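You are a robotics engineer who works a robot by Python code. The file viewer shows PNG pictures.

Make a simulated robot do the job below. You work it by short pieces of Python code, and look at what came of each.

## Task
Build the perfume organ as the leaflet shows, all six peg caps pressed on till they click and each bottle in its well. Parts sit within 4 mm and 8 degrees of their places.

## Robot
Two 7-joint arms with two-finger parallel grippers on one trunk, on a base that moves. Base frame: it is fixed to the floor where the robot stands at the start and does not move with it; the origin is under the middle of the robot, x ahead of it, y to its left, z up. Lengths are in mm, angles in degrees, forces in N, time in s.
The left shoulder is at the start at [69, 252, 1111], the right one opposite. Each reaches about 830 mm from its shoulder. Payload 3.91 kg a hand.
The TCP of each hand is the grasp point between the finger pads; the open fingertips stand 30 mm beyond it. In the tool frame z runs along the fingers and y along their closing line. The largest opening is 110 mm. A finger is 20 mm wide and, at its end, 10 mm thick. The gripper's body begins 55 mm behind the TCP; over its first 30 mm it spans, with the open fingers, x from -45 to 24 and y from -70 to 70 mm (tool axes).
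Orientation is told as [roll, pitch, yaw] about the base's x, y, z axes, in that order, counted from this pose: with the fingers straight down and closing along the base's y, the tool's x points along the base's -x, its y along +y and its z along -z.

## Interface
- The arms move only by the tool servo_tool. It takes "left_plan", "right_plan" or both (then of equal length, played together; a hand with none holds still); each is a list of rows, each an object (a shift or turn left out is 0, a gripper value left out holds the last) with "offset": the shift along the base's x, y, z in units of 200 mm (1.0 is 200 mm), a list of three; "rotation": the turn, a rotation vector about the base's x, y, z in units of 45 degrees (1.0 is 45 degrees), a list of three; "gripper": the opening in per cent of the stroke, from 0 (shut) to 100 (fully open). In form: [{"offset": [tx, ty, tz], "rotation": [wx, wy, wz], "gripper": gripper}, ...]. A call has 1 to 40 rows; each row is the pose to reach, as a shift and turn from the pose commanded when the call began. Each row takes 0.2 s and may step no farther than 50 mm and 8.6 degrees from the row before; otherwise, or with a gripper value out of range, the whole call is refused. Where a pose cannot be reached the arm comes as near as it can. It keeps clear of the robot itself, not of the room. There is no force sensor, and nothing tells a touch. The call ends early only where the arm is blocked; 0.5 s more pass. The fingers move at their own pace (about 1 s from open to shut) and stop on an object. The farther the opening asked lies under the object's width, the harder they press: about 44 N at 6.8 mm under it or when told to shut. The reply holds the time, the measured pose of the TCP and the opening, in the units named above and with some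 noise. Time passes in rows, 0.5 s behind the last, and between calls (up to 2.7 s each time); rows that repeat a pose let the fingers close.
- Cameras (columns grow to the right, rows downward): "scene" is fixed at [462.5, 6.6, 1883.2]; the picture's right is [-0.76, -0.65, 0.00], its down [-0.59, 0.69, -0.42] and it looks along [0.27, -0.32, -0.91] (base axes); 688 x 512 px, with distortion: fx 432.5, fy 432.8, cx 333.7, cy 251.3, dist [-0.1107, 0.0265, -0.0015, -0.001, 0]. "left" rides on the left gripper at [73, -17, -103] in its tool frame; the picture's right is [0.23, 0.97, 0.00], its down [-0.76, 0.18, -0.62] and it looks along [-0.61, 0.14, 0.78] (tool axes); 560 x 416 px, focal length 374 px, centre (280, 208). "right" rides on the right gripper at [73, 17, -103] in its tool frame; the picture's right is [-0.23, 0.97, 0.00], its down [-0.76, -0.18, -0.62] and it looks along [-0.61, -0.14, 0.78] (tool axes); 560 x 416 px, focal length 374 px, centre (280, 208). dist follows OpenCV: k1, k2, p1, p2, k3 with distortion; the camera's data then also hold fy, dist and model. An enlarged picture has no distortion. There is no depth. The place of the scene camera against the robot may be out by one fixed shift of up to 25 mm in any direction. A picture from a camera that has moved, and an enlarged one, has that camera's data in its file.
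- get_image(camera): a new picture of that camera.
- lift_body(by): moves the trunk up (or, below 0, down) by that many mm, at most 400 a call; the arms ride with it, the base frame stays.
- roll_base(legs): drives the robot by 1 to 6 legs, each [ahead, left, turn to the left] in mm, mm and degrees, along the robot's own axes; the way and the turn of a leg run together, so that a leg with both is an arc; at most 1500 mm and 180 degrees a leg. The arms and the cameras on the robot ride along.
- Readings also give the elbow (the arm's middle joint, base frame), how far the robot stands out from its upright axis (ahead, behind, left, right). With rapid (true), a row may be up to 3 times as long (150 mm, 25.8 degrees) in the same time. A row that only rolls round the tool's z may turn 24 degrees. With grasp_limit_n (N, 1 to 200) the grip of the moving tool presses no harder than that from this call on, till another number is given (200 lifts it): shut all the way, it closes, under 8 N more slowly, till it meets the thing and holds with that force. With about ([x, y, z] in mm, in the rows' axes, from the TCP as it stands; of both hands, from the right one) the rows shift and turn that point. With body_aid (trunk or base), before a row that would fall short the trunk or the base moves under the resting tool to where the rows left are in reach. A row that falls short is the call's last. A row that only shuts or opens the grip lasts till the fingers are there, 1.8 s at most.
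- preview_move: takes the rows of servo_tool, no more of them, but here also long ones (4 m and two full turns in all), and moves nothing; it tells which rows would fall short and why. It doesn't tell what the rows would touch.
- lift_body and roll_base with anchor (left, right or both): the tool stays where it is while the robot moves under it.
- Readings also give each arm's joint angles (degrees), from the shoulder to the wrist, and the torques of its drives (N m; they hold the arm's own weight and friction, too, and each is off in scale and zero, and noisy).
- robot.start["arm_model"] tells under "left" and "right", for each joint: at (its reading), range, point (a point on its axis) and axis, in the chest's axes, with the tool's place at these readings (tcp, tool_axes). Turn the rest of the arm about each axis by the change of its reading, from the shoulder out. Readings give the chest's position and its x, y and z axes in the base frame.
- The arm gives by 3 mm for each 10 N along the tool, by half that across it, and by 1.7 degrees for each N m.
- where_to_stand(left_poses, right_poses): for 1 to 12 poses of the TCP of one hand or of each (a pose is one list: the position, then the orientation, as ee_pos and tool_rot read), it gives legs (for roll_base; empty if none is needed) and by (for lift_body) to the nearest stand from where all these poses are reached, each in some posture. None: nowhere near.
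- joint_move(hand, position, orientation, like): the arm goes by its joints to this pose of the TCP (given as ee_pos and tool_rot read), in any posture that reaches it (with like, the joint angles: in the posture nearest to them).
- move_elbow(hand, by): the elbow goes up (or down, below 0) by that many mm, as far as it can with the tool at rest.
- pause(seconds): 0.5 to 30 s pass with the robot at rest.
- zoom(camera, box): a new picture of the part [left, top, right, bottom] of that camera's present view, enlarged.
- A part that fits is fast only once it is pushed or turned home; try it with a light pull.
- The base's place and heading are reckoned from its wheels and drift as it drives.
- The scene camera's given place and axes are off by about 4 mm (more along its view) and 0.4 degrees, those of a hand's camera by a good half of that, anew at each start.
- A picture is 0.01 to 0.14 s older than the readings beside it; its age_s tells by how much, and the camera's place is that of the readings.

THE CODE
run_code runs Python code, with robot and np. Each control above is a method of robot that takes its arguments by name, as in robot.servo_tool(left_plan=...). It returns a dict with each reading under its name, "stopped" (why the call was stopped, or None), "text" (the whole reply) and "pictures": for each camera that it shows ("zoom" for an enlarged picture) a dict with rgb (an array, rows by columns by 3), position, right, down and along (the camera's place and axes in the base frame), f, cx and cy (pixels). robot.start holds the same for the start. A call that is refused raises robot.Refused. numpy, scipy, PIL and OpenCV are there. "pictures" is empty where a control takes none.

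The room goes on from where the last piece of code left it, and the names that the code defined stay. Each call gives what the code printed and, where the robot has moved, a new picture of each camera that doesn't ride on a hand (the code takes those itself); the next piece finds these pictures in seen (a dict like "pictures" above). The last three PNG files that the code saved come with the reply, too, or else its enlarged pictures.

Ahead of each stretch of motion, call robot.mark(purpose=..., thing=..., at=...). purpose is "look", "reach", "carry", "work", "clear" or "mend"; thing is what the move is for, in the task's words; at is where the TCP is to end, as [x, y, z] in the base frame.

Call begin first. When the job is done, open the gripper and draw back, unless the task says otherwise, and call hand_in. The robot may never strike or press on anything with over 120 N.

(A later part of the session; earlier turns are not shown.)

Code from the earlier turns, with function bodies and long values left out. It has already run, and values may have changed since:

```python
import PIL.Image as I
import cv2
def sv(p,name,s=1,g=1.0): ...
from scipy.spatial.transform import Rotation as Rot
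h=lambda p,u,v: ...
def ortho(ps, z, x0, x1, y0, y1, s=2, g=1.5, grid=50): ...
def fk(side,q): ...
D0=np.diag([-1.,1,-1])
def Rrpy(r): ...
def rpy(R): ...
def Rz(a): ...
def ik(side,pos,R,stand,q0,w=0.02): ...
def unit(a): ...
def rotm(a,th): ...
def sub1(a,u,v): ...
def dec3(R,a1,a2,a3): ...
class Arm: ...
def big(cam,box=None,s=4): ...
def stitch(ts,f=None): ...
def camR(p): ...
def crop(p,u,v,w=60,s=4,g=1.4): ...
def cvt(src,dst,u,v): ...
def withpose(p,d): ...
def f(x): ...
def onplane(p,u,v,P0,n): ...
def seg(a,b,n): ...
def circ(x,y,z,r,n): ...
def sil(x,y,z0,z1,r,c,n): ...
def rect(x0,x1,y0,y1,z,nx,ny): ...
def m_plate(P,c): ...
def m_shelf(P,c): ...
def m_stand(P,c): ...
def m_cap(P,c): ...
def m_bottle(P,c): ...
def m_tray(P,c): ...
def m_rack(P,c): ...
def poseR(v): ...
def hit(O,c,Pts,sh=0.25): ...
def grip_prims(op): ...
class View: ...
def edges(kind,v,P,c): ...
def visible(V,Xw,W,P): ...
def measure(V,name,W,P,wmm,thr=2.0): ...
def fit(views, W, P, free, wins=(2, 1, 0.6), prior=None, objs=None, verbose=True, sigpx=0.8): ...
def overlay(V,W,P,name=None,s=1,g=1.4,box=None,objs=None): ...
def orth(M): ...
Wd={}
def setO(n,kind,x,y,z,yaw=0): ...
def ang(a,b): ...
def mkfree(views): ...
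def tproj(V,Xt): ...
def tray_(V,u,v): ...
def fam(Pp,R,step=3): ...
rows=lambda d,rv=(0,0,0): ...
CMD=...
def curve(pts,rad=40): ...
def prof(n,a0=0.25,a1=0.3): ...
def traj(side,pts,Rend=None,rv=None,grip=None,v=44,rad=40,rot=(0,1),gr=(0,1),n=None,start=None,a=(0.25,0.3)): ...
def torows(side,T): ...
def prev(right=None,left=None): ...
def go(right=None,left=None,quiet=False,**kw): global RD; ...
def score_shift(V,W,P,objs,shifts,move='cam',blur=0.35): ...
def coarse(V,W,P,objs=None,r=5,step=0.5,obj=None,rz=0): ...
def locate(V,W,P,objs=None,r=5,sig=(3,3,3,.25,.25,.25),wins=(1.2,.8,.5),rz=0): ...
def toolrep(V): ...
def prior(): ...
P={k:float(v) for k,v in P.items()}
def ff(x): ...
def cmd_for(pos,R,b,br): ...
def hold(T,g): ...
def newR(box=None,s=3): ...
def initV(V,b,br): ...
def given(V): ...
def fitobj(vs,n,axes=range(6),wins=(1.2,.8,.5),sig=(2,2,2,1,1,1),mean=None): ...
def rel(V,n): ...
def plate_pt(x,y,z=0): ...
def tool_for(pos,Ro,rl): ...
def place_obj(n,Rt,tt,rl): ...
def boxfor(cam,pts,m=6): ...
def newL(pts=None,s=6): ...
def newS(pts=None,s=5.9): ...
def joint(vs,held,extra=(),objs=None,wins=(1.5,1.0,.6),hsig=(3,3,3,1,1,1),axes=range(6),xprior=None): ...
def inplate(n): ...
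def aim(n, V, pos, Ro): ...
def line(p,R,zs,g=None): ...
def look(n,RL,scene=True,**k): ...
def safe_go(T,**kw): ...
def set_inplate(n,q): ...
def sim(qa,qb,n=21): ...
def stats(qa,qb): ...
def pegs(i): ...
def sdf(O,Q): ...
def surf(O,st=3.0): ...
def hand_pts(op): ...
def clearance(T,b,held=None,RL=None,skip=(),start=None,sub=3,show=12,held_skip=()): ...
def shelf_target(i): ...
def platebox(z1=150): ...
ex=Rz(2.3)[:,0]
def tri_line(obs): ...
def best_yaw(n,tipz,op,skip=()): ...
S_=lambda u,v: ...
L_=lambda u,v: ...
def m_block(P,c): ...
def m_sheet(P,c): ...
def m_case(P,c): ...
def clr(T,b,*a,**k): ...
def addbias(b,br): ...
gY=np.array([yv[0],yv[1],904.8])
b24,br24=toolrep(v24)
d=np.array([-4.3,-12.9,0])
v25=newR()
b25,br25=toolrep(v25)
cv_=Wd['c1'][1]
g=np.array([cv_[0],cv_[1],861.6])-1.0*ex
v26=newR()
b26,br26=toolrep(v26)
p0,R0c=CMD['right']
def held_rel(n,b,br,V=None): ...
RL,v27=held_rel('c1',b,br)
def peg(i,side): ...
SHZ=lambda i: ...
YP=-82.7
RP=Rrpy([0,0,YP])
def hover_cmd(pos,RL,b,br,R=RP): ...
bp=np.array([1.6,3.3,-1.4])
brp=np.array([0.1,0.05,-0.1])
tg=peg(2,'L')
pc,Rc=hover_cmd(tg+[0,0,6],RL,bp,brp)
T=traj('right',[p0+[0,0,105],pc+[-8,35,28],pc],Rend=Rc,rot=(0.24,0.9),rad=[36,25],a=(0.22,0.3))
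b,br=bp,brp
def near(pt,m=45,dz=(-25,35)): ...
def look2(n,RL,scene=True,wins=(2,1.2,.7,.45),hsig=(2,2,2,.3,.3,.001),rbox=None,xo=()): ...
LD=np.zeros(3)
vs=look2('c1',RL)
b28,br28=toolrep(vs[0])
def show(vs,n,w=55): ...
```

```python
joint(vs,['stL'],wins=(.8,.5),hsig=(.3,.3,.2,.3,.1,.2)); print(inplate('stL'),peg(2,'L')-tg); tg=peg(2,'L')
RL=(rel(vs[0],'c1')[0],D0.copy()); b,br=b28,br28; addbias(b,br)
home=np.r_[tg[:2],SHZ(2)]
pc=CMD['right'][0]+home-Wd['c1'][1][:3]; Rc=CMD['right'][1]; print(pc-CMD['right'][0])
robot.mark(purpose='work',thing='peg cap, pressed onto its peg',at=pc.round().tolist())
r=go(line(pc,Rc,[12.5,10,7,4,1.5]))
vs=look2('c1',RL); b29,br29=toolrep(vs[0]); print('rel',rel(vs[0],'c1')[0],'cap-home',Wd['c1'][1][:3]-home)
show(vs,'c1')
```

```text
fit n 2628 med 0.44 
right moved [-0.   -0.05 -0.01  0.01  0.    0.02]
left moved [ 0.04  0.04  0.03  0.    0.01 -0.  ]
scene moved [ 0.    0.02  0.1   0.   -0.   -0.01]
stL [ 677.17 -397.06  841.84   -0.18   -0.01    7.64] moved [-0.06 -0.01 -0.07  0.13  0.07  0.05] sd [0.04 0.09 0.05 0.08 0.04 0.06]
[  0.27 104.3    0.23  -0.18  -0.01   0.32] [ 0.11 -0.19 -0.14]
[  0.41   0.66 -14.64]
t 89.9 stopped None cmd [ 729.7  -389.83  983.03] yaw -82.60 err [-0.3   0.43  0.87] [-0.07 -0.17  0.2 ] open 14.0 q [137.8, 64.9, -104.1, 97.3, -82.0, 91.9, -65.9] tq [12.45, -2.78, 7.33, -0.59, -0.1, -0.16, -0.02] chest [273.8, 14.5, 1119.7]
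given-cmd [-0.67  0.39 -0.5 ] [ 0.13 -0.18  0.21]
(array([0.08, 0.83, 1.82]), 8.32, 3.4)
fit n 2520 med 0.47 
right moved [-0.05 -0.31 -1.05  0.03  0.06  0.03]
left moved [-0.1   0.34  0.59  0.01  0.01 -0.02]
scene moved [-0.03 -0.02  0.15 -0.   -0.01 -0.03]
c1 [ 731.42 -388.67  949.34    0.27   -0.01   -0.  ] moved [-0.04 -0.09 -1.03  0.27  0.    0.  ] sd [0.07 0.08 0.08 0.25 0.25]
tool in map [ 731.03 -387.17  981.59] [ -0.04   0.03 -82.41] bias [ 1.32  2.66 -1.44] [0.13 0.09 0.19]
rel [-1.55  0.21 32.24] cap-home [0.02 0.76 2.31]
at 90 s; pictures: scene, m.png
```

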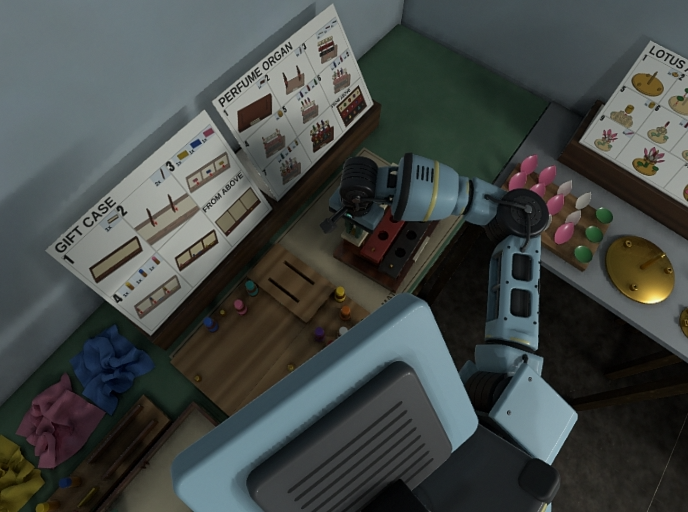

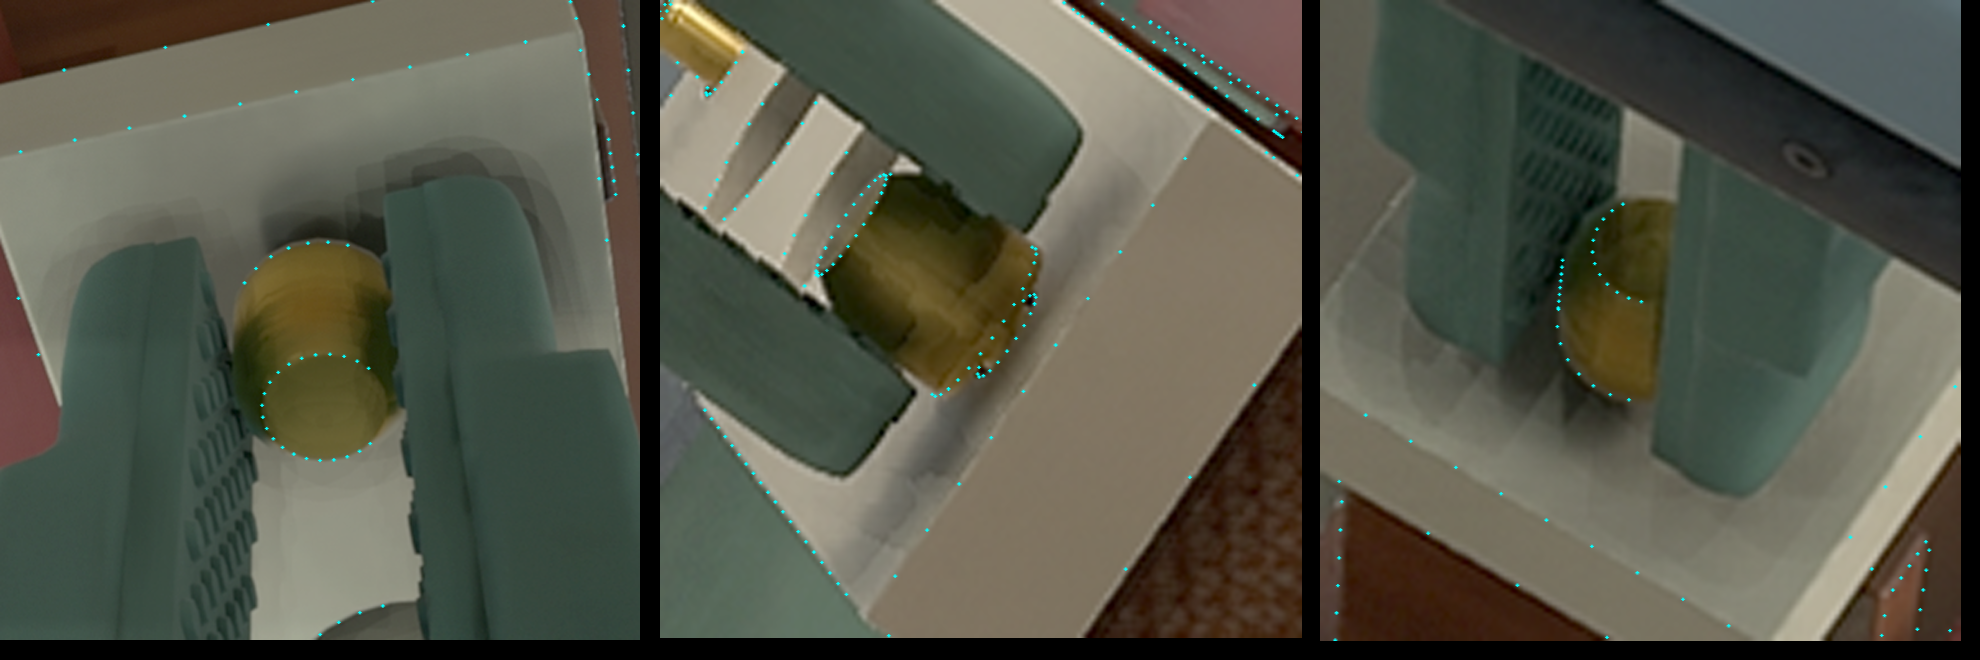

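```python
pc=pc+[0,-0.3,0]
r=go(line(pc,Rc,[-1,-3.5,-5.5]))
b,br=b29+[0,0,4.5],br29
vs=look2('c1',RL); b30,br30=toolrep(vs[0]); print('rel',rel(vs[0],'c1')[0],'cap-home',Wd['c1'][1][:3]-home)
show(vs,'c1')
```

```text
t 90.7 stopped None cmd [ 729.7  -390.13  976.03] yaw -82.60 err [0.4  0.93 6.17] [-0.16 -0.29  0.2 ] open 14.0 q [137.5, 64.9, -104.0, 97.4, -82.3, 91.7, -65.8] tq [7.8, -3.57, 3.96, 0.14, 0.07, -0.48, 0.03] chest [273.3, 15.6, 1120.1]
given-cmd [-0.03  0.46  6.37] [-0.16 -0.33  0.19]
(array([0.58, 0.78, 1.82]), 7.91, 3.42)
fit n 2513 med 0.52 
right moved [-0.42 -0.74 -0.19  0.08 -0.12 -0.06]
left moved [-0.76  0.74  0.52 -0.   -0.04 -0.01]
scene moved [-0.04 -0.12  0.27 -0.   -0.01 -0.04]
c1 [ 731.67 -388.71  948.14    0.52    0.      0.  ] moved [-0.22 -0.37 -0.46  0.5  -0.04  0.  ] sd [0.07 0.08 0.08 0.25 0.26]
tool in map [ 731.3  -387.28  980.6 ] [  0.09   0.1  -82.47] bias [1.6  2.85 4.57] [ 0.21 -0.03  0.13]
rel [-1.52  0.13 32.45] cap-home [0.28 0.72 1.11]
at 91 s; pictures: scene, m.png
```

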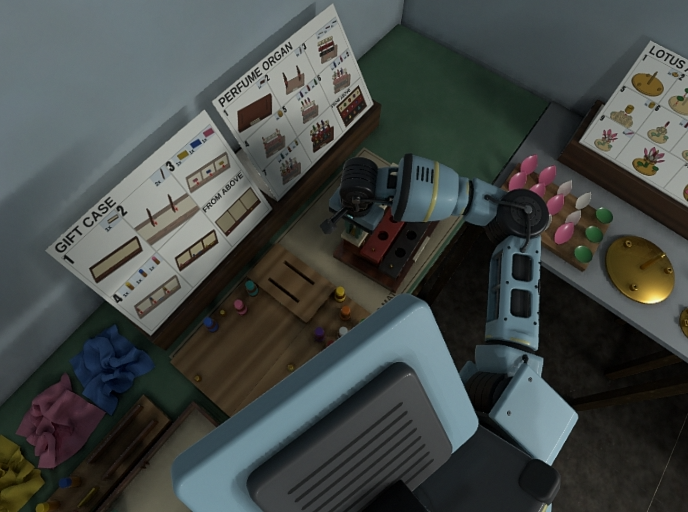

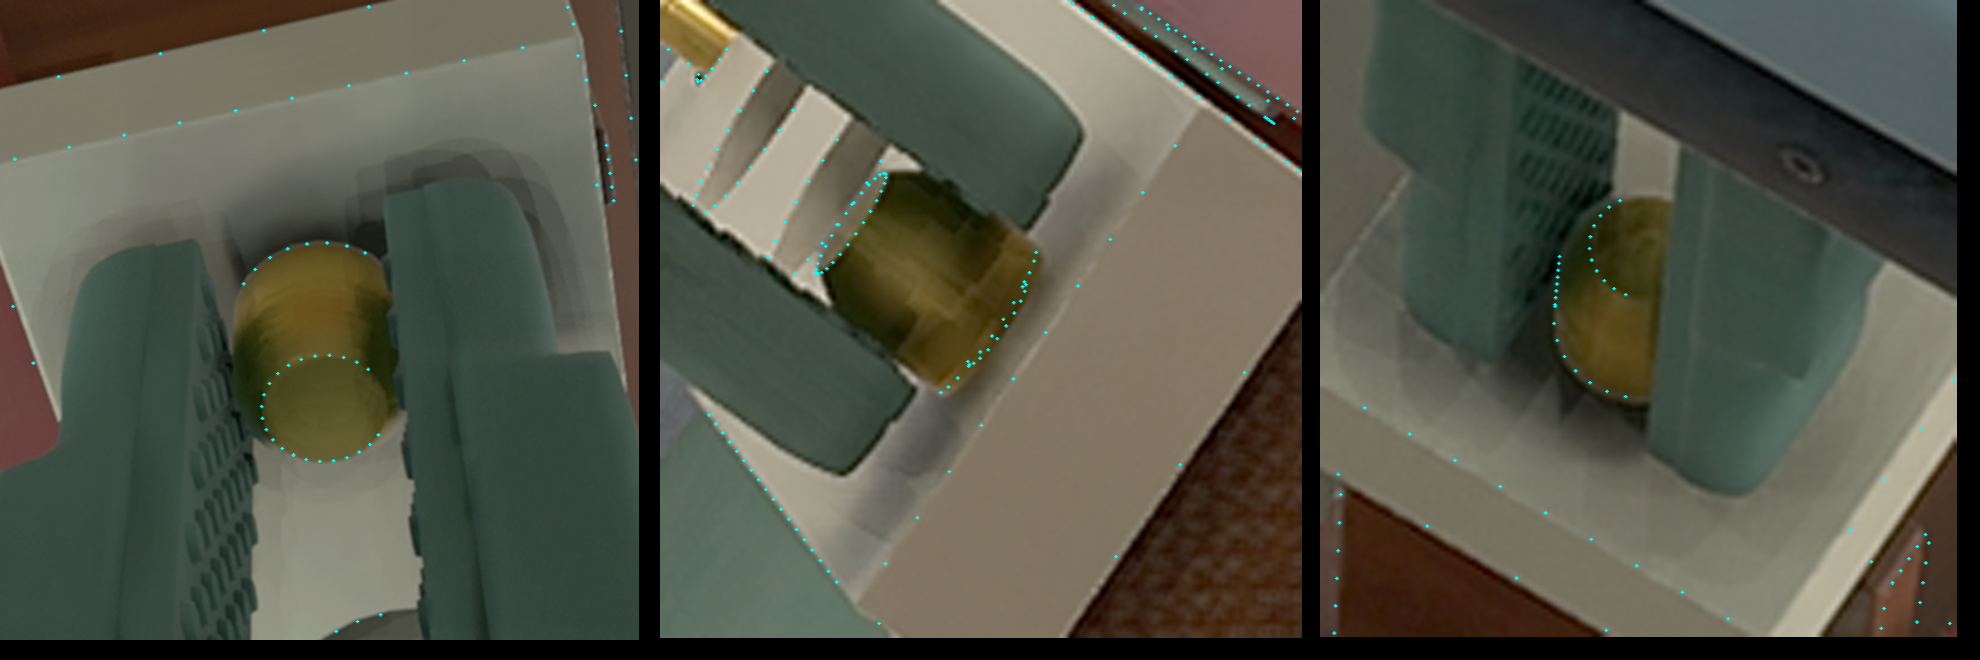

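```python
r=go(line(pc,Rc,[-8.5,-11]))
b,br=b30+[0,0,5.5],br30
vs=look2('c1',RL); b31,br31=toolrep(vs[0]); print('rel',rel(vs[0],'c1')[0],'cap-home',Wd['c1'][1][:3]-home)
show(vs,'c1')
```

```text
t 91.4 stopped None cmd [ 729.7  -390.13  970.53] yaw -82.60 err [ 0.3   1.03 11.57] [-0.3  -0.71  0.2 ] open 14.0 q [137.3, 64.9, -103.9, 97.3, -82.5, 91.5, -65.9] tq [4.67, -2.98, 1.35, 0.14, -0.06, -0.79, -0.05] chest [271.8, 16.3, 1121.5]
given-cmd [-0.96  1.22 11.4 ] [-0.13 -0.58  0.13]
(array([ 0.54,  0.4 , -0.21]), 7.87, 3.35)
fit n 2502 med 0.54 
right moved [-1.06 -0.37  0.23  0.03 -0.27 -0.01]
left moved [-1.85  1.21  0.53 -0.03 -0.09 -0.03]
scene moved [-0.05 -0.1   0.31 -0.   -0.01 -0.05]
c1 [ 731.75 -388.67  948.13    0.53    0.02    0.  ] moved [-0.45 -0.19  0.04  0.42  0.1   0.  ] sd [0.07 0.08 0.09 0.25 0.26]
tool in map [ 731.27 -387.19  980.57] [  0.36   0.09 -82.48] bias [ 1.57  2.94 10.05] [ 0.24 -0.3   0.12]
rel [-1.58  0.08 32.44] cap-home [0.36 0.76 1.09]
at 91 s; pictures: scene, m.png
```

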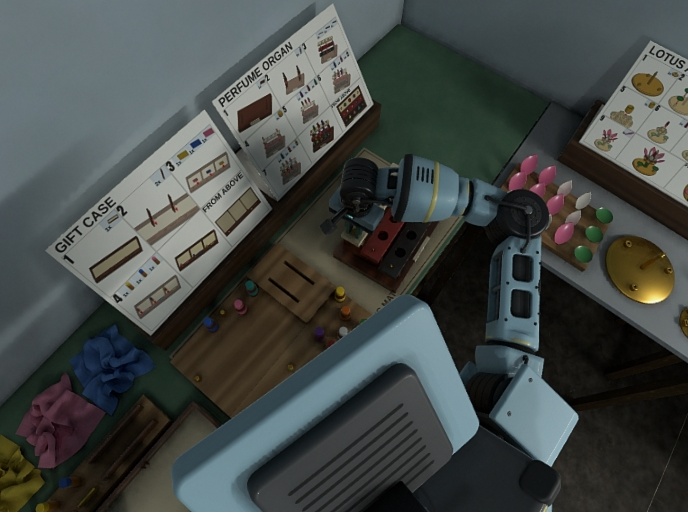

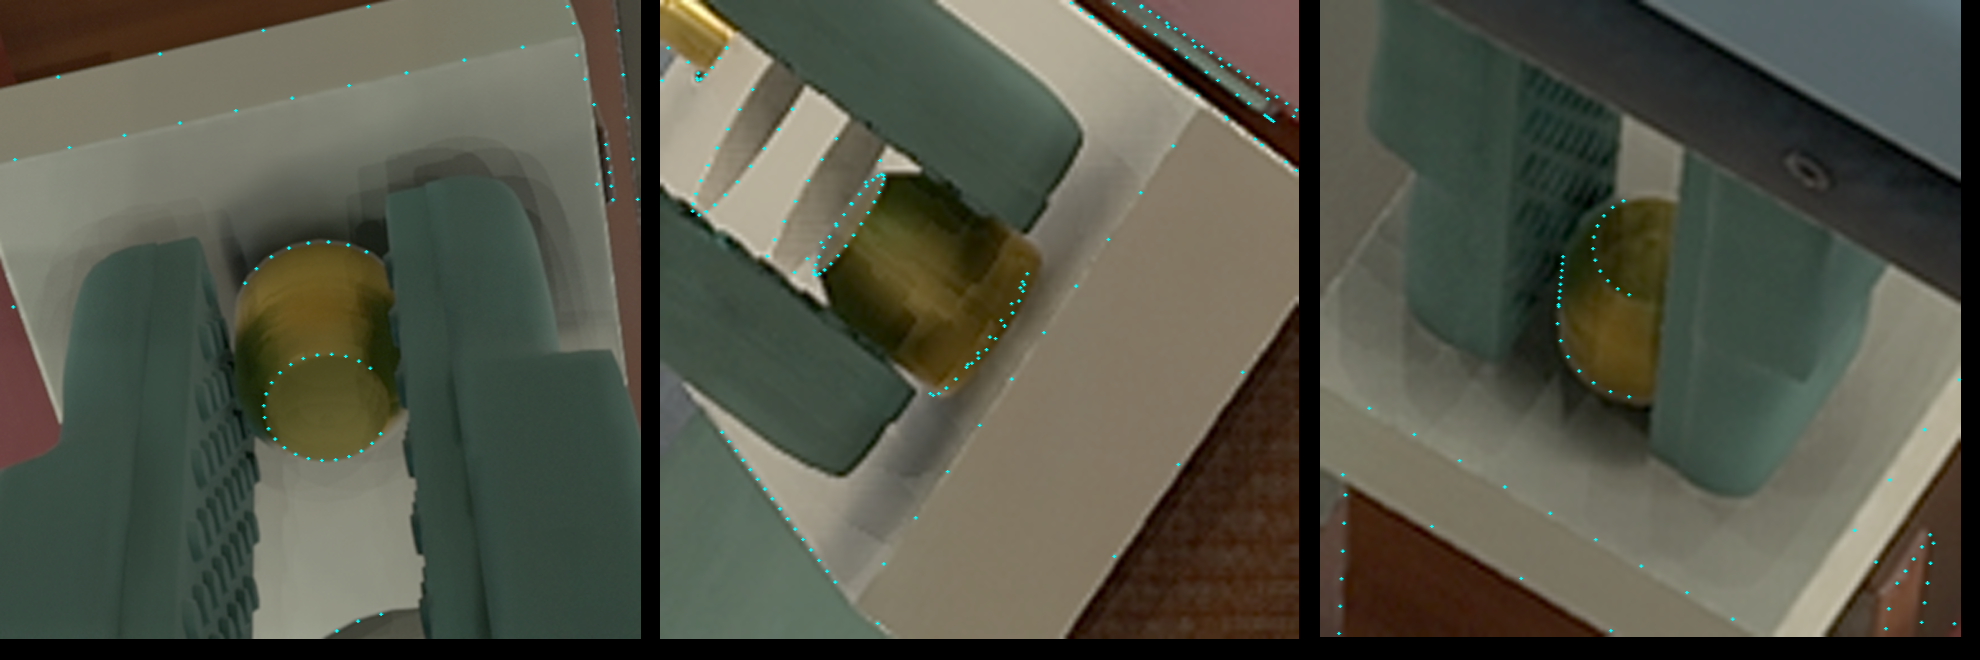

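```python
v31=vs
r=go(line(pc+[0,0.2,0],Rc,[-4,1,4.3]))
b,br=np.array([1.4,2.7,-3.0]),br29
vs=look2('c1',RL); b32,br32=toolrep(vs[0]); print('rel',rel(vs[0],'c1')[0],'cap-home',Wd['c1'][1][:3]-home)
show(vs,'c1')
def diffimg(Va,Vb,name,s=1.5):
    # warp b onto a by the fitted poses (far scene approx at plate distance) and show both as a colour overlay
    Ra,ta=Va.Rt(); Rb,tb=Vb.Rt(); n=np.array([0,1.,0]) if Va.cam=='left' else np.array([0,0,1.]); X0=np.array([700,-390,930.]); d=n@(X0-ta)
    Ka=np.array([[Va.p['f'],0,Va.p['cx']-.5],[0,Va.p['f'],Va.p['cy']-.5],[0,0,1]]); Kb=np.array([[Vb.p['f'],0,Vb.p['cx']-.5],[0,Vb.p['f'],Vb.p['cy']-.5],[0,0,1]])
    Hh=Kb@Rb.T@(np.eye(3)+np.outer(ta-tb,n)/d)@Ra@np.linalg.inv(Ka)
    A=Va.p['rgb']; B=cv2.warpPerspective(Vb.p['rgb'],Hh,A.shape[1::-1],flags=cv2.INTER_CUBIC|cv2.WARP_INVERSE_MAP)
    ga=A.astype(float).mean(2); gb=B.astype(float).mean(2); gb*=np.median(ga)/np.median(gb)
    sv(np.clip(np.stack([ga,gb,gb],-1),0,255),name,s,1.6)
diffimg(v31[1],vs[1],'d.png',2)
```

```text
t 92.4 stopped None cmd [ 729.7  -389.93  985.83] yaw -82.60 err [-0.5   1.63 -0.03] [-0.07 -0.17  0.3 ] open 14.0 q [137.5, 65.0, -103.3, 97.3, -82.1, 92.3, -65.9] tq [15.03, -3.87, 8.53, -1.26, 0.03, 0.15, -0.03] chest [274.5, 15.9, 1120.9]
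given-cmd [ 0.18  0.47 -1.  ] [ 0.12 -0.33  0.2 ]
(array([ 0.55,  0.48, -2.44]), 7.56, 3.19)
fit n 2290 med 0.7 
right moved [-0.54  0.95 -0.11 -0.43 -0.28 -0.28]
left moved [-0.03 -1.16  0.27  0.01  0.03  0.  ]
scene moved [-0.21  0.17 -0.24  0.02  0.03  0.03]
c1 [ 731.64 -388.32  948.5     0.32    0.2     0.  ] moved [-0.3   0.09  0.42  0.3   0.16  0.  ] sd [0.07 0.09 0.11 0.25 0.26]
tool in map [ 731.24 -386.58  980.84] [  0.18  -0.44 -82.68] bias [ 1.54  3.36 -4.99] [-0.31 -0.19 -0.08]
rel [-1.53  0.07 32.35] cap-home [0.25 1.11 1.47]
at 92 s; pictures: scene, m.png, d.png
```

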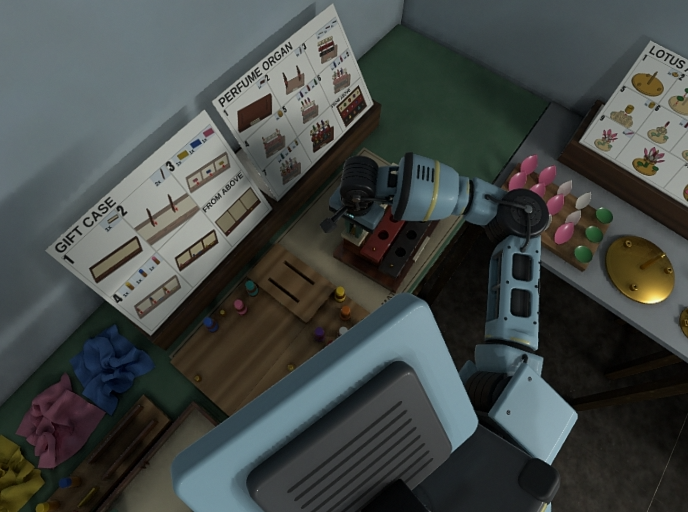

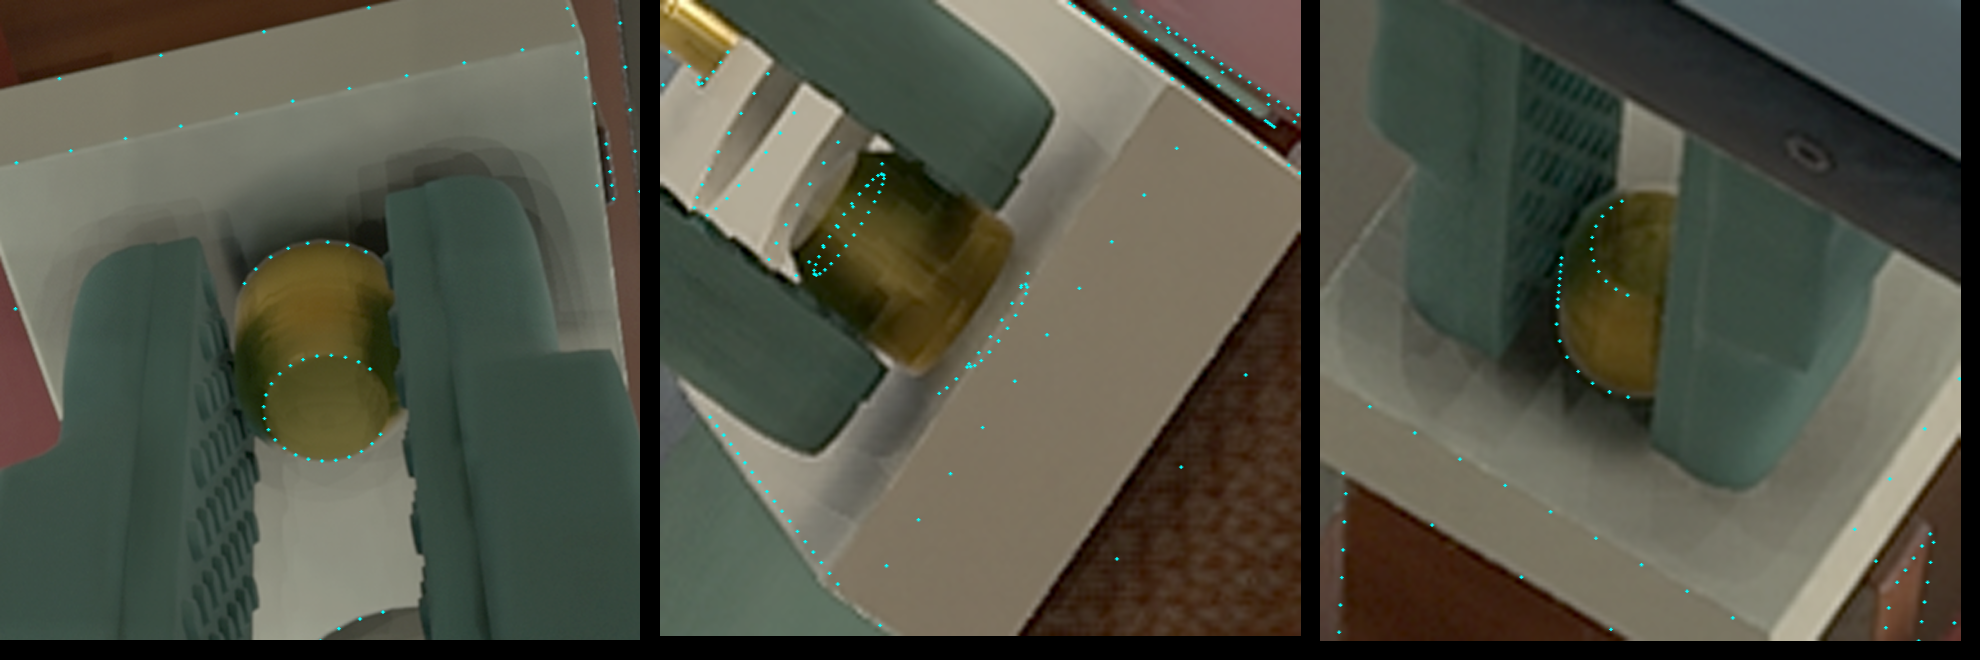

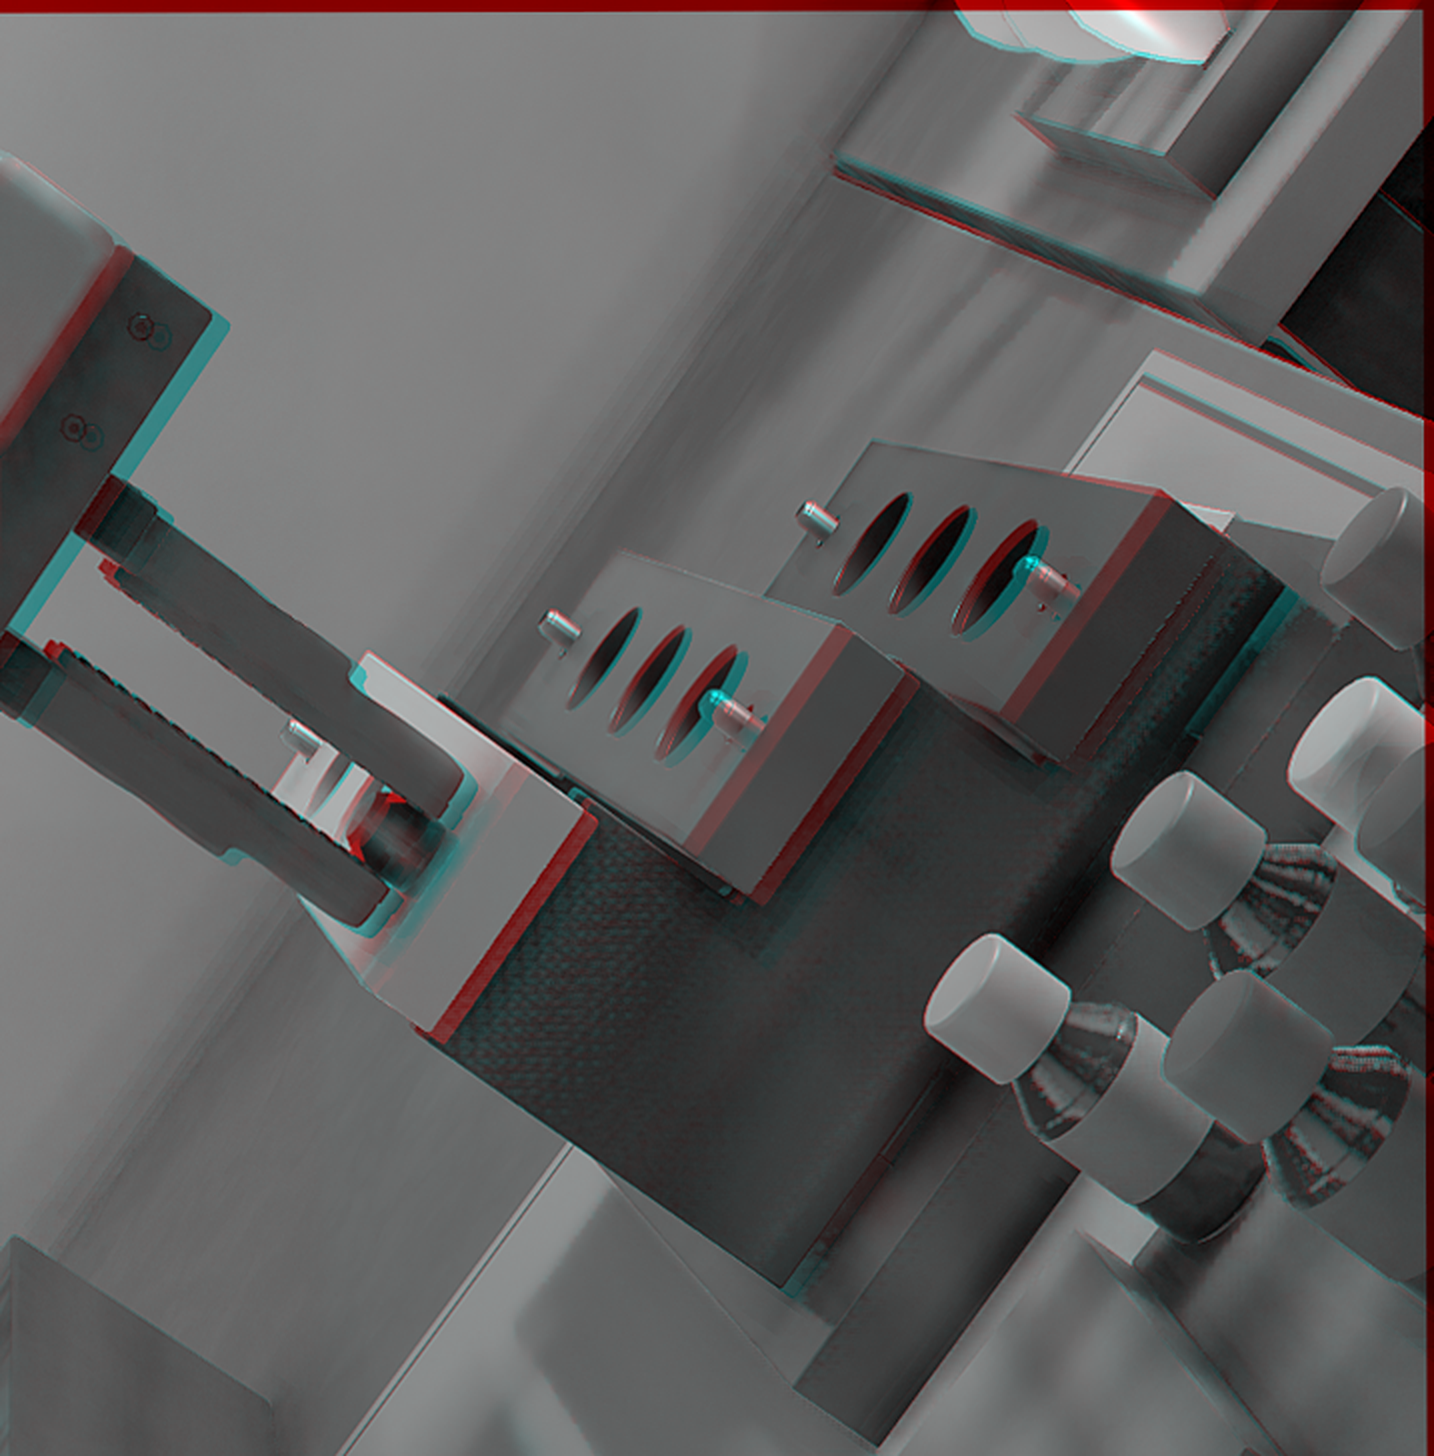

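```python
Wd['c1'][1][:]=[731.6,-388.7,948.0,0,0,0]
p1=pc+[0,0,-0.8]
r=go([(pc+[0,0,1.5],Rc,0),(p1,Rc,0)])
robot.mark(purpose='clear',thing='peg cap',at=(p1+[0,0,24]).round().tolist())
r=go([(p1,Rc,23),(p1+[0,0,10],Rc,23),(p1+[0,0,26],Rc,23)])
b,br=np.array([1.35,2.6,-2.0]),br28
def survey(objs,hsig=(1,1,1,.3,.1,.3),scene=True,axes=range(6)):
    v=newR(); initV(v,b,br); coarse(v,Wd,P,r=2,rz=2); vs=[v,newL()]+([newS()] if scene else [])
    for V in vs[1:]: V.occ=[(*v.tool(),v.op)]
    joint(vs,objs,wins=(1.5,.8,.5),hsig=hsig,axes=axes); return vs
vs=survey(['c1','stL','shC','shR','shK']); toolrep(vs[0])
for n in ('c1','stL','shC','shR','shK'): print(n,inplate(n))
show(vs,'c1'); overlay(vs[1],Wd,P,'l.png',s=1.6);
```

```text
t 93.1 stopped None cmd [ 729.7  -390.13  980.73] yaw -82.60 err [-0.1   0.43  1.27] [-0.07 -0.17  0.3 ] open 14.0 q [137.1, 65.0, -103.4, 97.4, -82.3, 91.9, -65.9] tq [12.72, -3.33, 7.37, -0.99, -0.12, -0.15, -0.07] chest [274.1, 16.0, 1121.0]
t 94.4 stopped None cmd [ 729.7  -390.13 1006.73] yaw -82.60 err [-0.2  -0.17  0.77] [-0.07 -0.17  0.3 ] open 23.1 q [140.9, 64.4, -104.4, 96.5, -80.3, 94.3, -66.2] tq [13.86, -4.37, 7.94, -1.28, 0.1, 0.06, 0.04] chest [274.4, 15.9, 1120.8]
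fit n 2718 med 0.43 
right moved [-0.77 -0.11 -0.47 -0.03 -0.18 -0.03]
left moved [-0.04  0.54  0.27 -0.02 -0.02 -0.04]
scene moved [-0.04 -0.06 -0.01  0.   -0.   -0.02]
c1 [ 731.34 -388.93  948.13    0.17   -0.01   -0.  ] moved [-0.26 -0.23  0.13  0.17 -0.01 -0.  ] sd [0.06 0.1  0.1  0.24 0.09 0.3 ]
stL [ 677.19 -397.    842.11   -0.52   -0.11    7.61] moved [ 0.02  0.06  0.27 -0.34 -0.1  -0.03] sd [0.05 0.1  0.07 0.09 0.04 0.06]
shC [ 744.41 -492.58  947.22   -0.04    0.08    7.26] moved [-0.2   0.11  0.18 -0.04  0.08 -0.06] sd [0.05 0.08 0.07 0.03 0.09 0.02]
shR [ 690.93 -500.75  912.38    0.      0.08    7.65] moved [-0.13  0.18  0.2   0.    0.08 -0.  ] sd [0.05 0.06 0.06 0.03 0.08 0.02]
shK [ 636.58 -507.69  877.41   -0.01   -0.06    7.42] moved [-0.03  0.16  0.21 -0.01 -0.06  0.04] sd [0.04 0.06 0.07 0.03 0.08 0.03]
tool in map [ 730.67 -386.82 1004.98] [  0.19  -0.06 -82.47] bias [ 0.96  3.31 -1.75] [ 0.07 -0.15  0.13]
c1 [ 55.03 105.47 106.52   0.17  -0.01  -7.31]
stL [  0.3  104.37   0.51  -0.52  -0.11   0.3 ]
shC [ 54.81   1.01 105.61  -0.04   0.08  -0.05]
shR [ 0.72 -0.29 70.78  0.    0.08  0.33]
shK [-54.08  -0.25  35.8   -0.01  -0.06   0.11]
at 94 s; pictures: scene, m.png, l.png
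```

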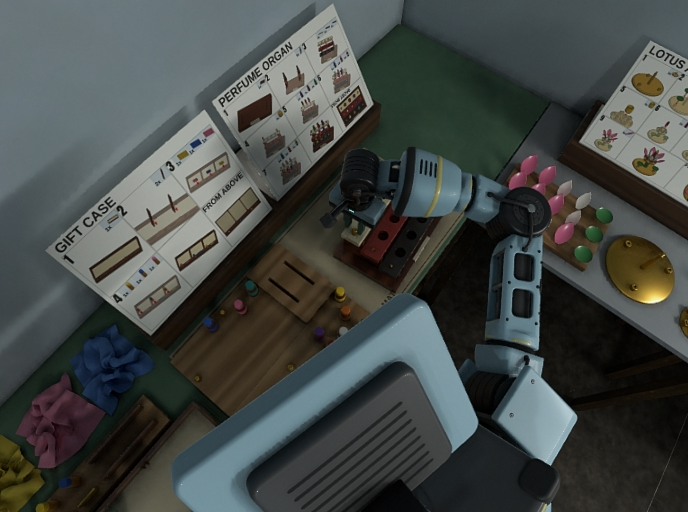

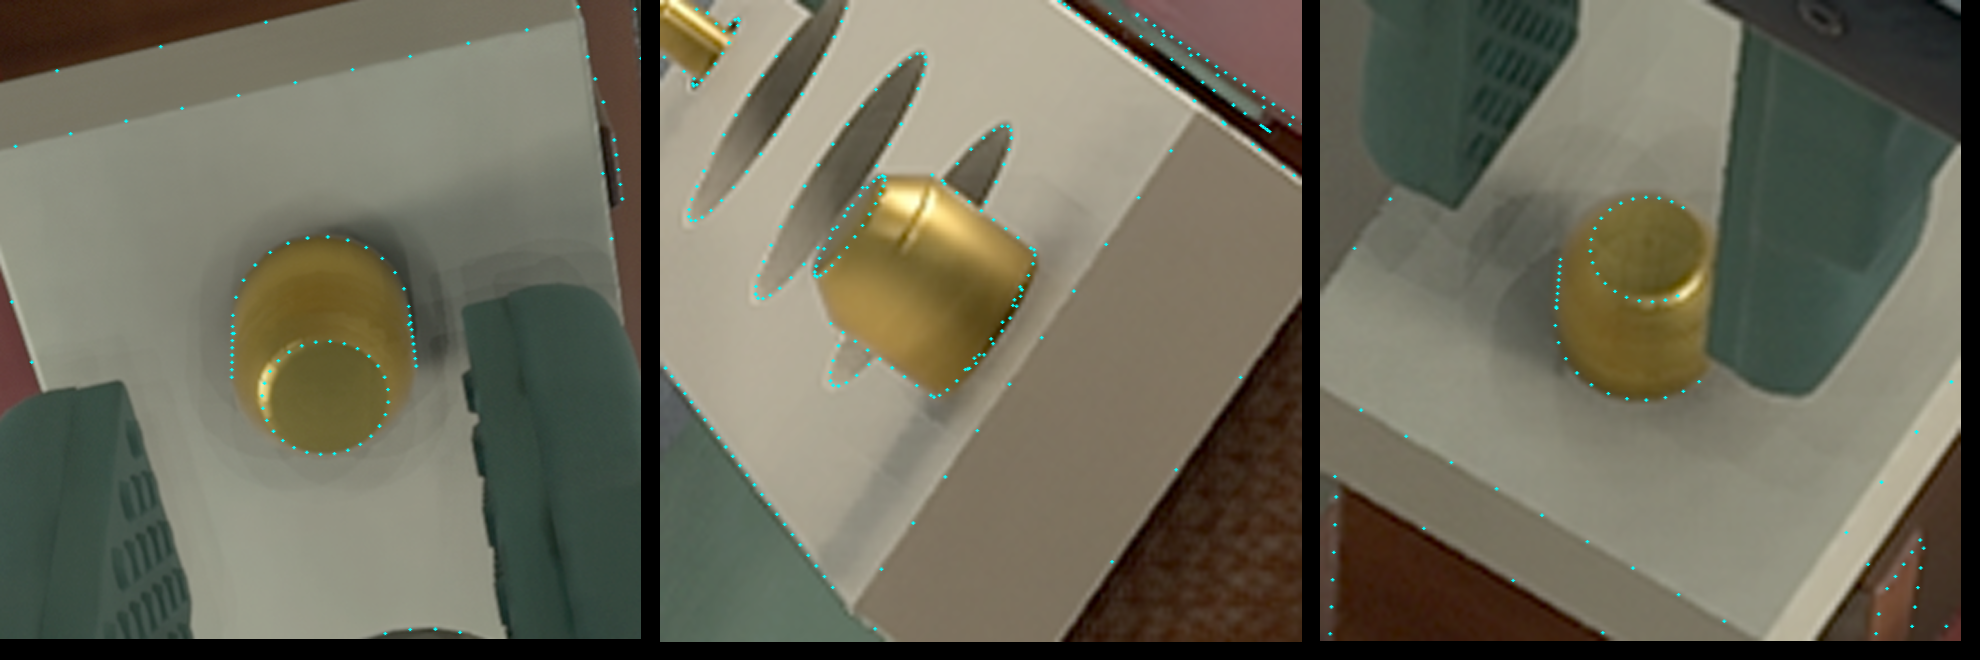

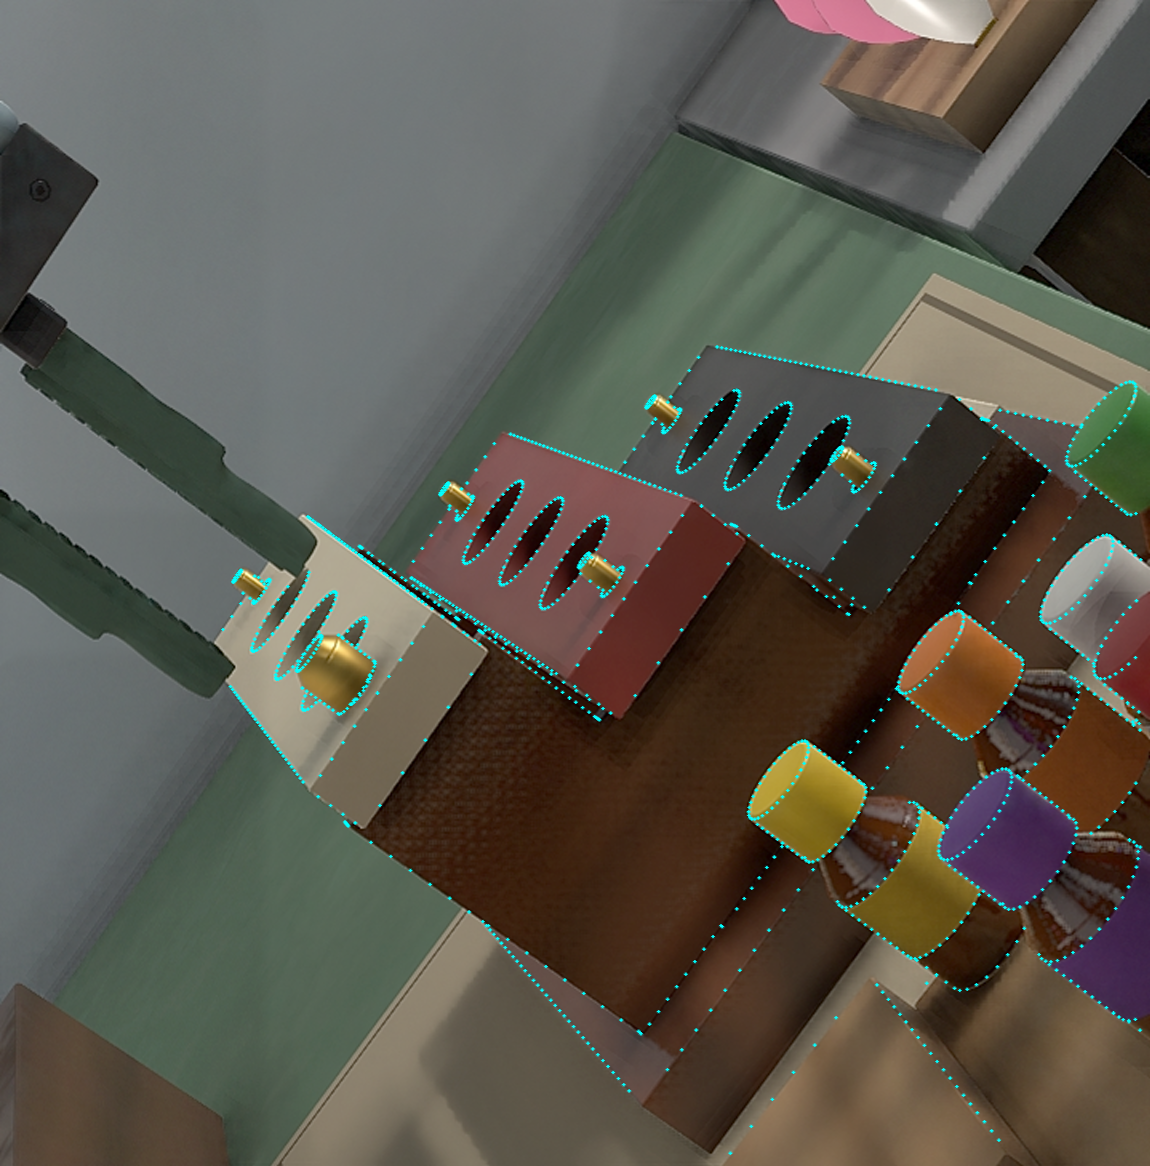

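```python
for n,z in (('shK',877.2),('shR',912.15),('shC',947.05)): Wd[n][1][2:5]=[z,0,0]
Wd['stL'][1][2]=841.9; Wd['c1'][1][2:]=[947.95,0,0,0]
def reach(n,yaw,tipz,op,bb,brr,via,thing,hover=0,rise=62,gr=(0.05,0.5),rot=(0.05,0.8),off=(0,0,0)):
    global b,br,PC
    v=Wd[n][1]; g=np.array([v[0],v[1],tipz+30])+off
    pc,Rc=cmd_for(g,Rrpy([0,0,yaw]),np.array(bb,float),np.array(brr,float)); PC=pc
    T=traj('right',list(via)+[pc+[0,0,rise],pc+[0,0,hover]],Rend=Rc,grip=op,gr=gr,rot=rot,rad=[60]*len(via)+[(rise-hover)*0.55],a=(0.2,0.3))
    res=clr(T,np.array(bb),show=22)
    assert min(v_[0] for (a_,m),v_ in res.items() if m not in ('tray',n))>2.5
    robot.mark(purpose='reach',thing=thing,at=pc.round().tolist())
    r=safe_go(T); b,br=np.array(bb,float),np.array(brr,float)
    V=newR(); initV(V,b,br); given(V)
    locate(V,Wd,P,r=4,rz=1,sig=(3,3,1,.1,.1,.1)); b,br=toolrep(V); addbias(b,br); rl=rel(V,n); print('rel',rl[0])
    overlay(V,Wd,P,'r.png'); return V,rl
V,rl=reach('c2',YP,831.9,30,[0.7,2.5,-0.8],[0.1,0,0],[[700,-250,985]],'peg cap',rise=85)
```

```text
clearance {'hand-tray': (3.5, 12.0), 'hand-c2': (7.7, 11.3), 'hand-c1': (13.6, 1.0), 'hand-stL': (21.1, 1.0)}
preview 12 rows: every row is in reach
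t 97.2 stopped None cmd [651.76 -68.06 862.7 ] yaw -82.70 err [ 1.54 -2.44 -0.1 ] [0.1 0.  0.3] open 29.8 q [126.2, 26.6, -108.7, 113.2, -90.0, 73.3, -11.9] tq [16.39, 1.05, 7.3, 0.18, -0.06, -0.05, 0.01] chest [274.5, 15.8, 1121.2]
given-cmd [ 0.57 -1.11 -0.47] [0.01 0.09 0.3 ]
fit n 72 med 0.8 {'0:tray': 12, '0:c2': 60}
coarse (array([ 0.49, -0.09,  1.12]), 8.67, 3.43) d [ 0.76 -1.07  0.78  0.06  0.21  0.14] sd [0.23 0.23 0.23 0.09 0.09 0.08]
tool in map [653.01 -66.54 862.62] [ -0.2    0.08 -82.56] bias [ 1.25  1.52 -0.08] [0.16 0.21 0.14]
rel [ 0.99 -0.3  34.02]
at 97 s; pictures: scene, r.png
```

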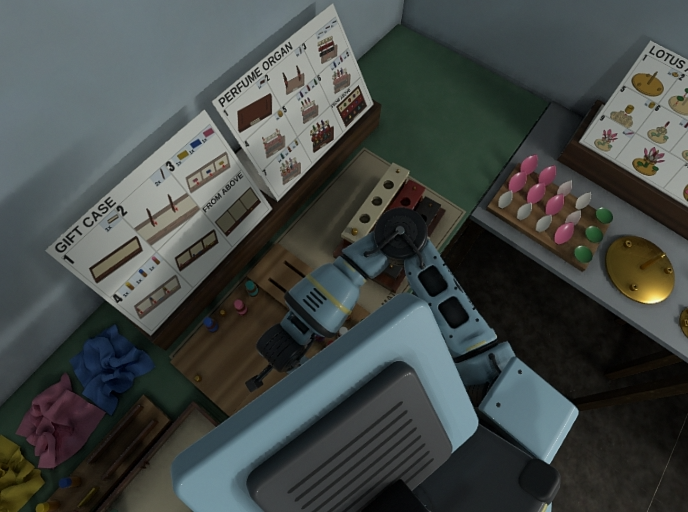

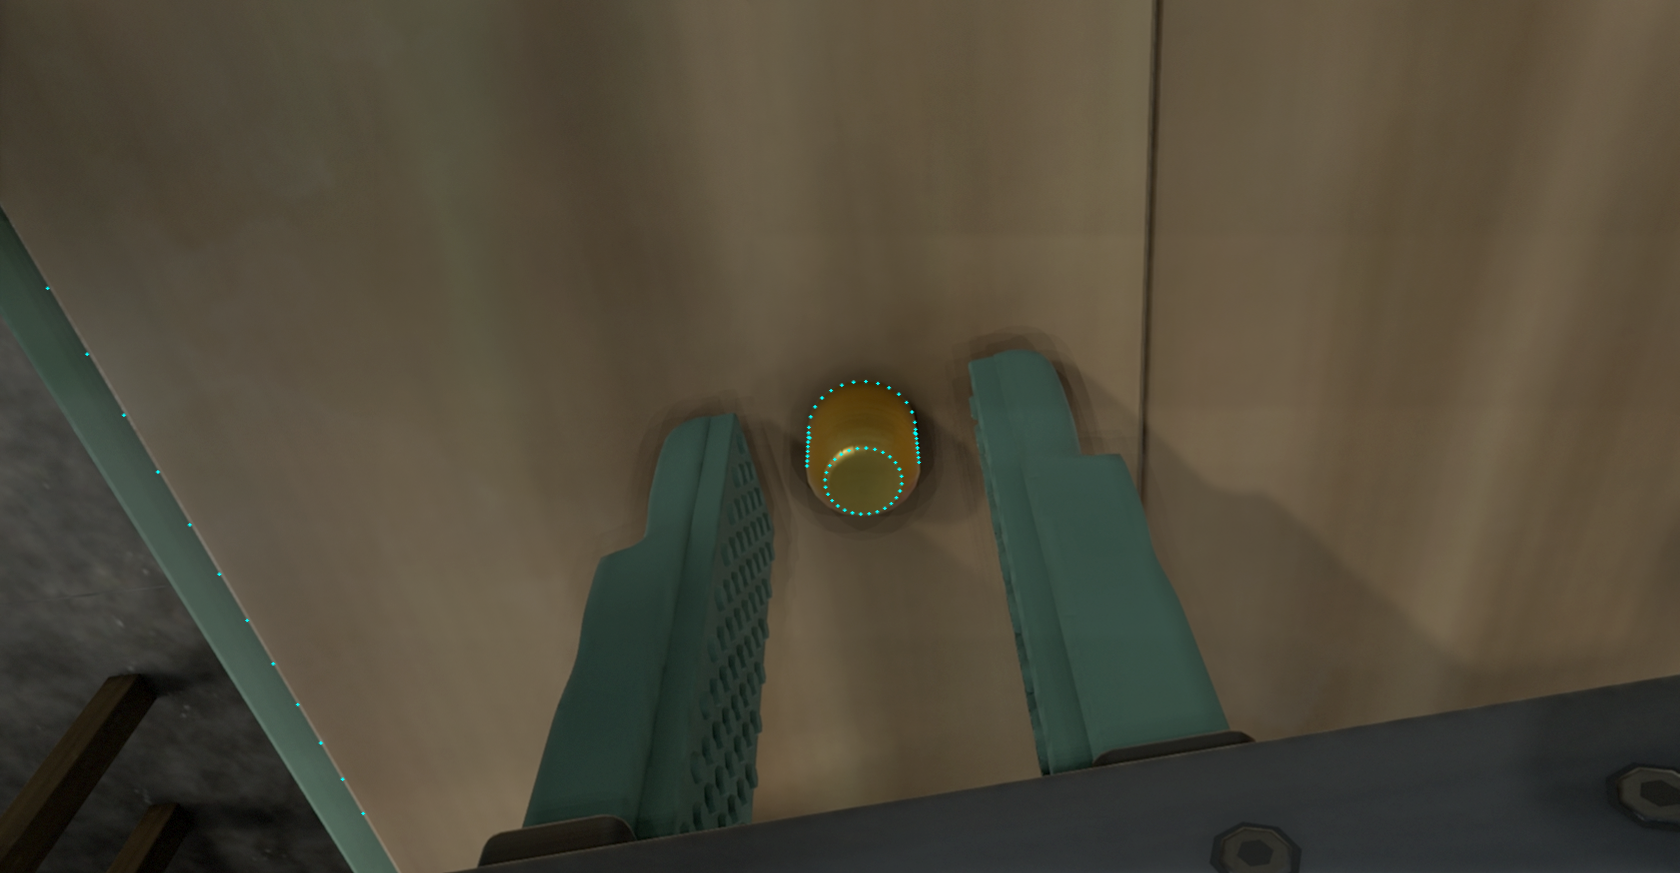

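```python
def carry(n,rl,tg,via,bb,brr,thing,grip=0,dz=6,R=RP,lift=80,rot=(0.2,0.85),appr=(-4,30,24),drop=15,minc=4):
    global b,br,RL
    p0,R0c=CMD['right']
    RL=(np.array([rl[0][0],0.15,rl[0][2]-0.3]),D0.copy())
    bb=np.array(bb,float); brr=np.array(brr,float)
    pc,Rc=hover_cmd(tg+[0,0,dz],RL,bb,brr,R)
    T=traj('right',[p0+[0,0,lift]]+list(via)+[pc+appr,pc],Rend=Rc,rot=rot,rad=[lift*0.42]+[70]*len(via)+[appr[2]*0.9],a=(0.2,0.3),start=(p0,R0c,grip))
    res=clr([(p,R_,RL_op(n)) for p,R_,g in T],bb,n,RL,show=22,start=(p0,R0c,RL_op(n)))
    assert min(v_[0] for (a_,m),v_ in res.items() if m not in ('tray',) and v_[1]>1.5)>minc
    assert 'every row is in reach' in prev(T)
    r=go([(p0,R0c,grip)])
    robot.mark(purpose='carry',thing=thing,at=(pc-[0,0,drop]).round().tolist())
    r=go(T); b,br=bb,brr
    vs=look2(n,RL); b,br=toolrep(vs[0]); addbias(b,br); RL=(rel(vs[0],n)[0],D0.copy()); print('rel',RL[0],'obj-target',Wd[n][1][:3]-tg)
    return vs
RL_op=lambda n: 14.5 if Wd[n][0]=='cap' else 19
tg=peg(2,'R')
vs=carry('c2',rl,tg,[[700,-330,1008]],[1.5,3.6,-1.8],[0.1,0,-0.1],'peg cap',lift=100,appr=(-6,35,20))
show(vs,'c2'); overlay(vs[0],Wd,P,'r.png');
```

```text
clearance {'held-tray': (1.8, 0.3), 'hand-tray': (5.5, 0.3), 'held-stR': (7.5, 19.0), 'hand-stR': (12.0, 19.0), 'held-c1': (13.9, 11.7), 'held-shC': (14.2, 19.0), 'hand-c1': (16.5, 11.3), 'hand-shC': (18.0, 19.0), 'held-stL': (21.4, 11.7)}
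preview 19 rows: every row is in reach
t 97.7 stopped None cmd [651.76 -68.06 862.7 ] yaw -82.70 err [ 1.54 -2.44 -0.1 ] [ 0.2   0.01 -0.2 ] open 13.5 q [126.2, 26.6, -108.7, 113.2, -90.1, 73.3, -11.4] tq [15.98, 0.0, 7.13, -0.15, -0.01, 0.0, -0.01] chest [274.4, 15.9, 1121.1]
t 101.9 stopped None cmd [ 756.81 -601.74  996.83] yaw -82.60 err [-1.11 -0.16 -0.03] [ 0.2   0.01 -0.3 ] open 13.5 q [136.0, 63.5, -103.8, 54.3, -84.8, 95.6, -106.8] tq [14.94, -4.31, 6.0, -0.15, -0.08, 0.01, 0.05] chest [274.5, 15.9, 1120.6]
given-cmd [ 0.43 -0.77 -0.41] [ 0.17  0.04 -0.34]
(array([0.04, 0.42, 0.91]), 9.71, 3.69)
fit n 3183 med 0.48 
right moved [-0.41 -0.25 -0.17  0.05 -0.12 -0.1 ]
left moved [ 0.06  0.13  0.6   0.03 -0.02 -0.03]
scene moved [-0.1  -0.06 -0.11  0.01 -0.02 -0.05]
c2 [ 758.02 -596.76  962.31    0.23    0.01    0.  ] moved [-0.36 -0.04  0.1   0.23  0.01  0.  ] sd [0.07 0.09 0.09 0.24 0.25]
tool in map [ 758.01 -597.87  995.69] [  0.12   0.04 -82.8 ] bias [ 1.2   3.87 -1.13] [ 0.15 -0.12 -0.2 ]
rel [ 1.08  0.07 33.38] obj-target [-0.32  0.38  7.01]
at 102 s; pictures: scene, m.png, r.png
```

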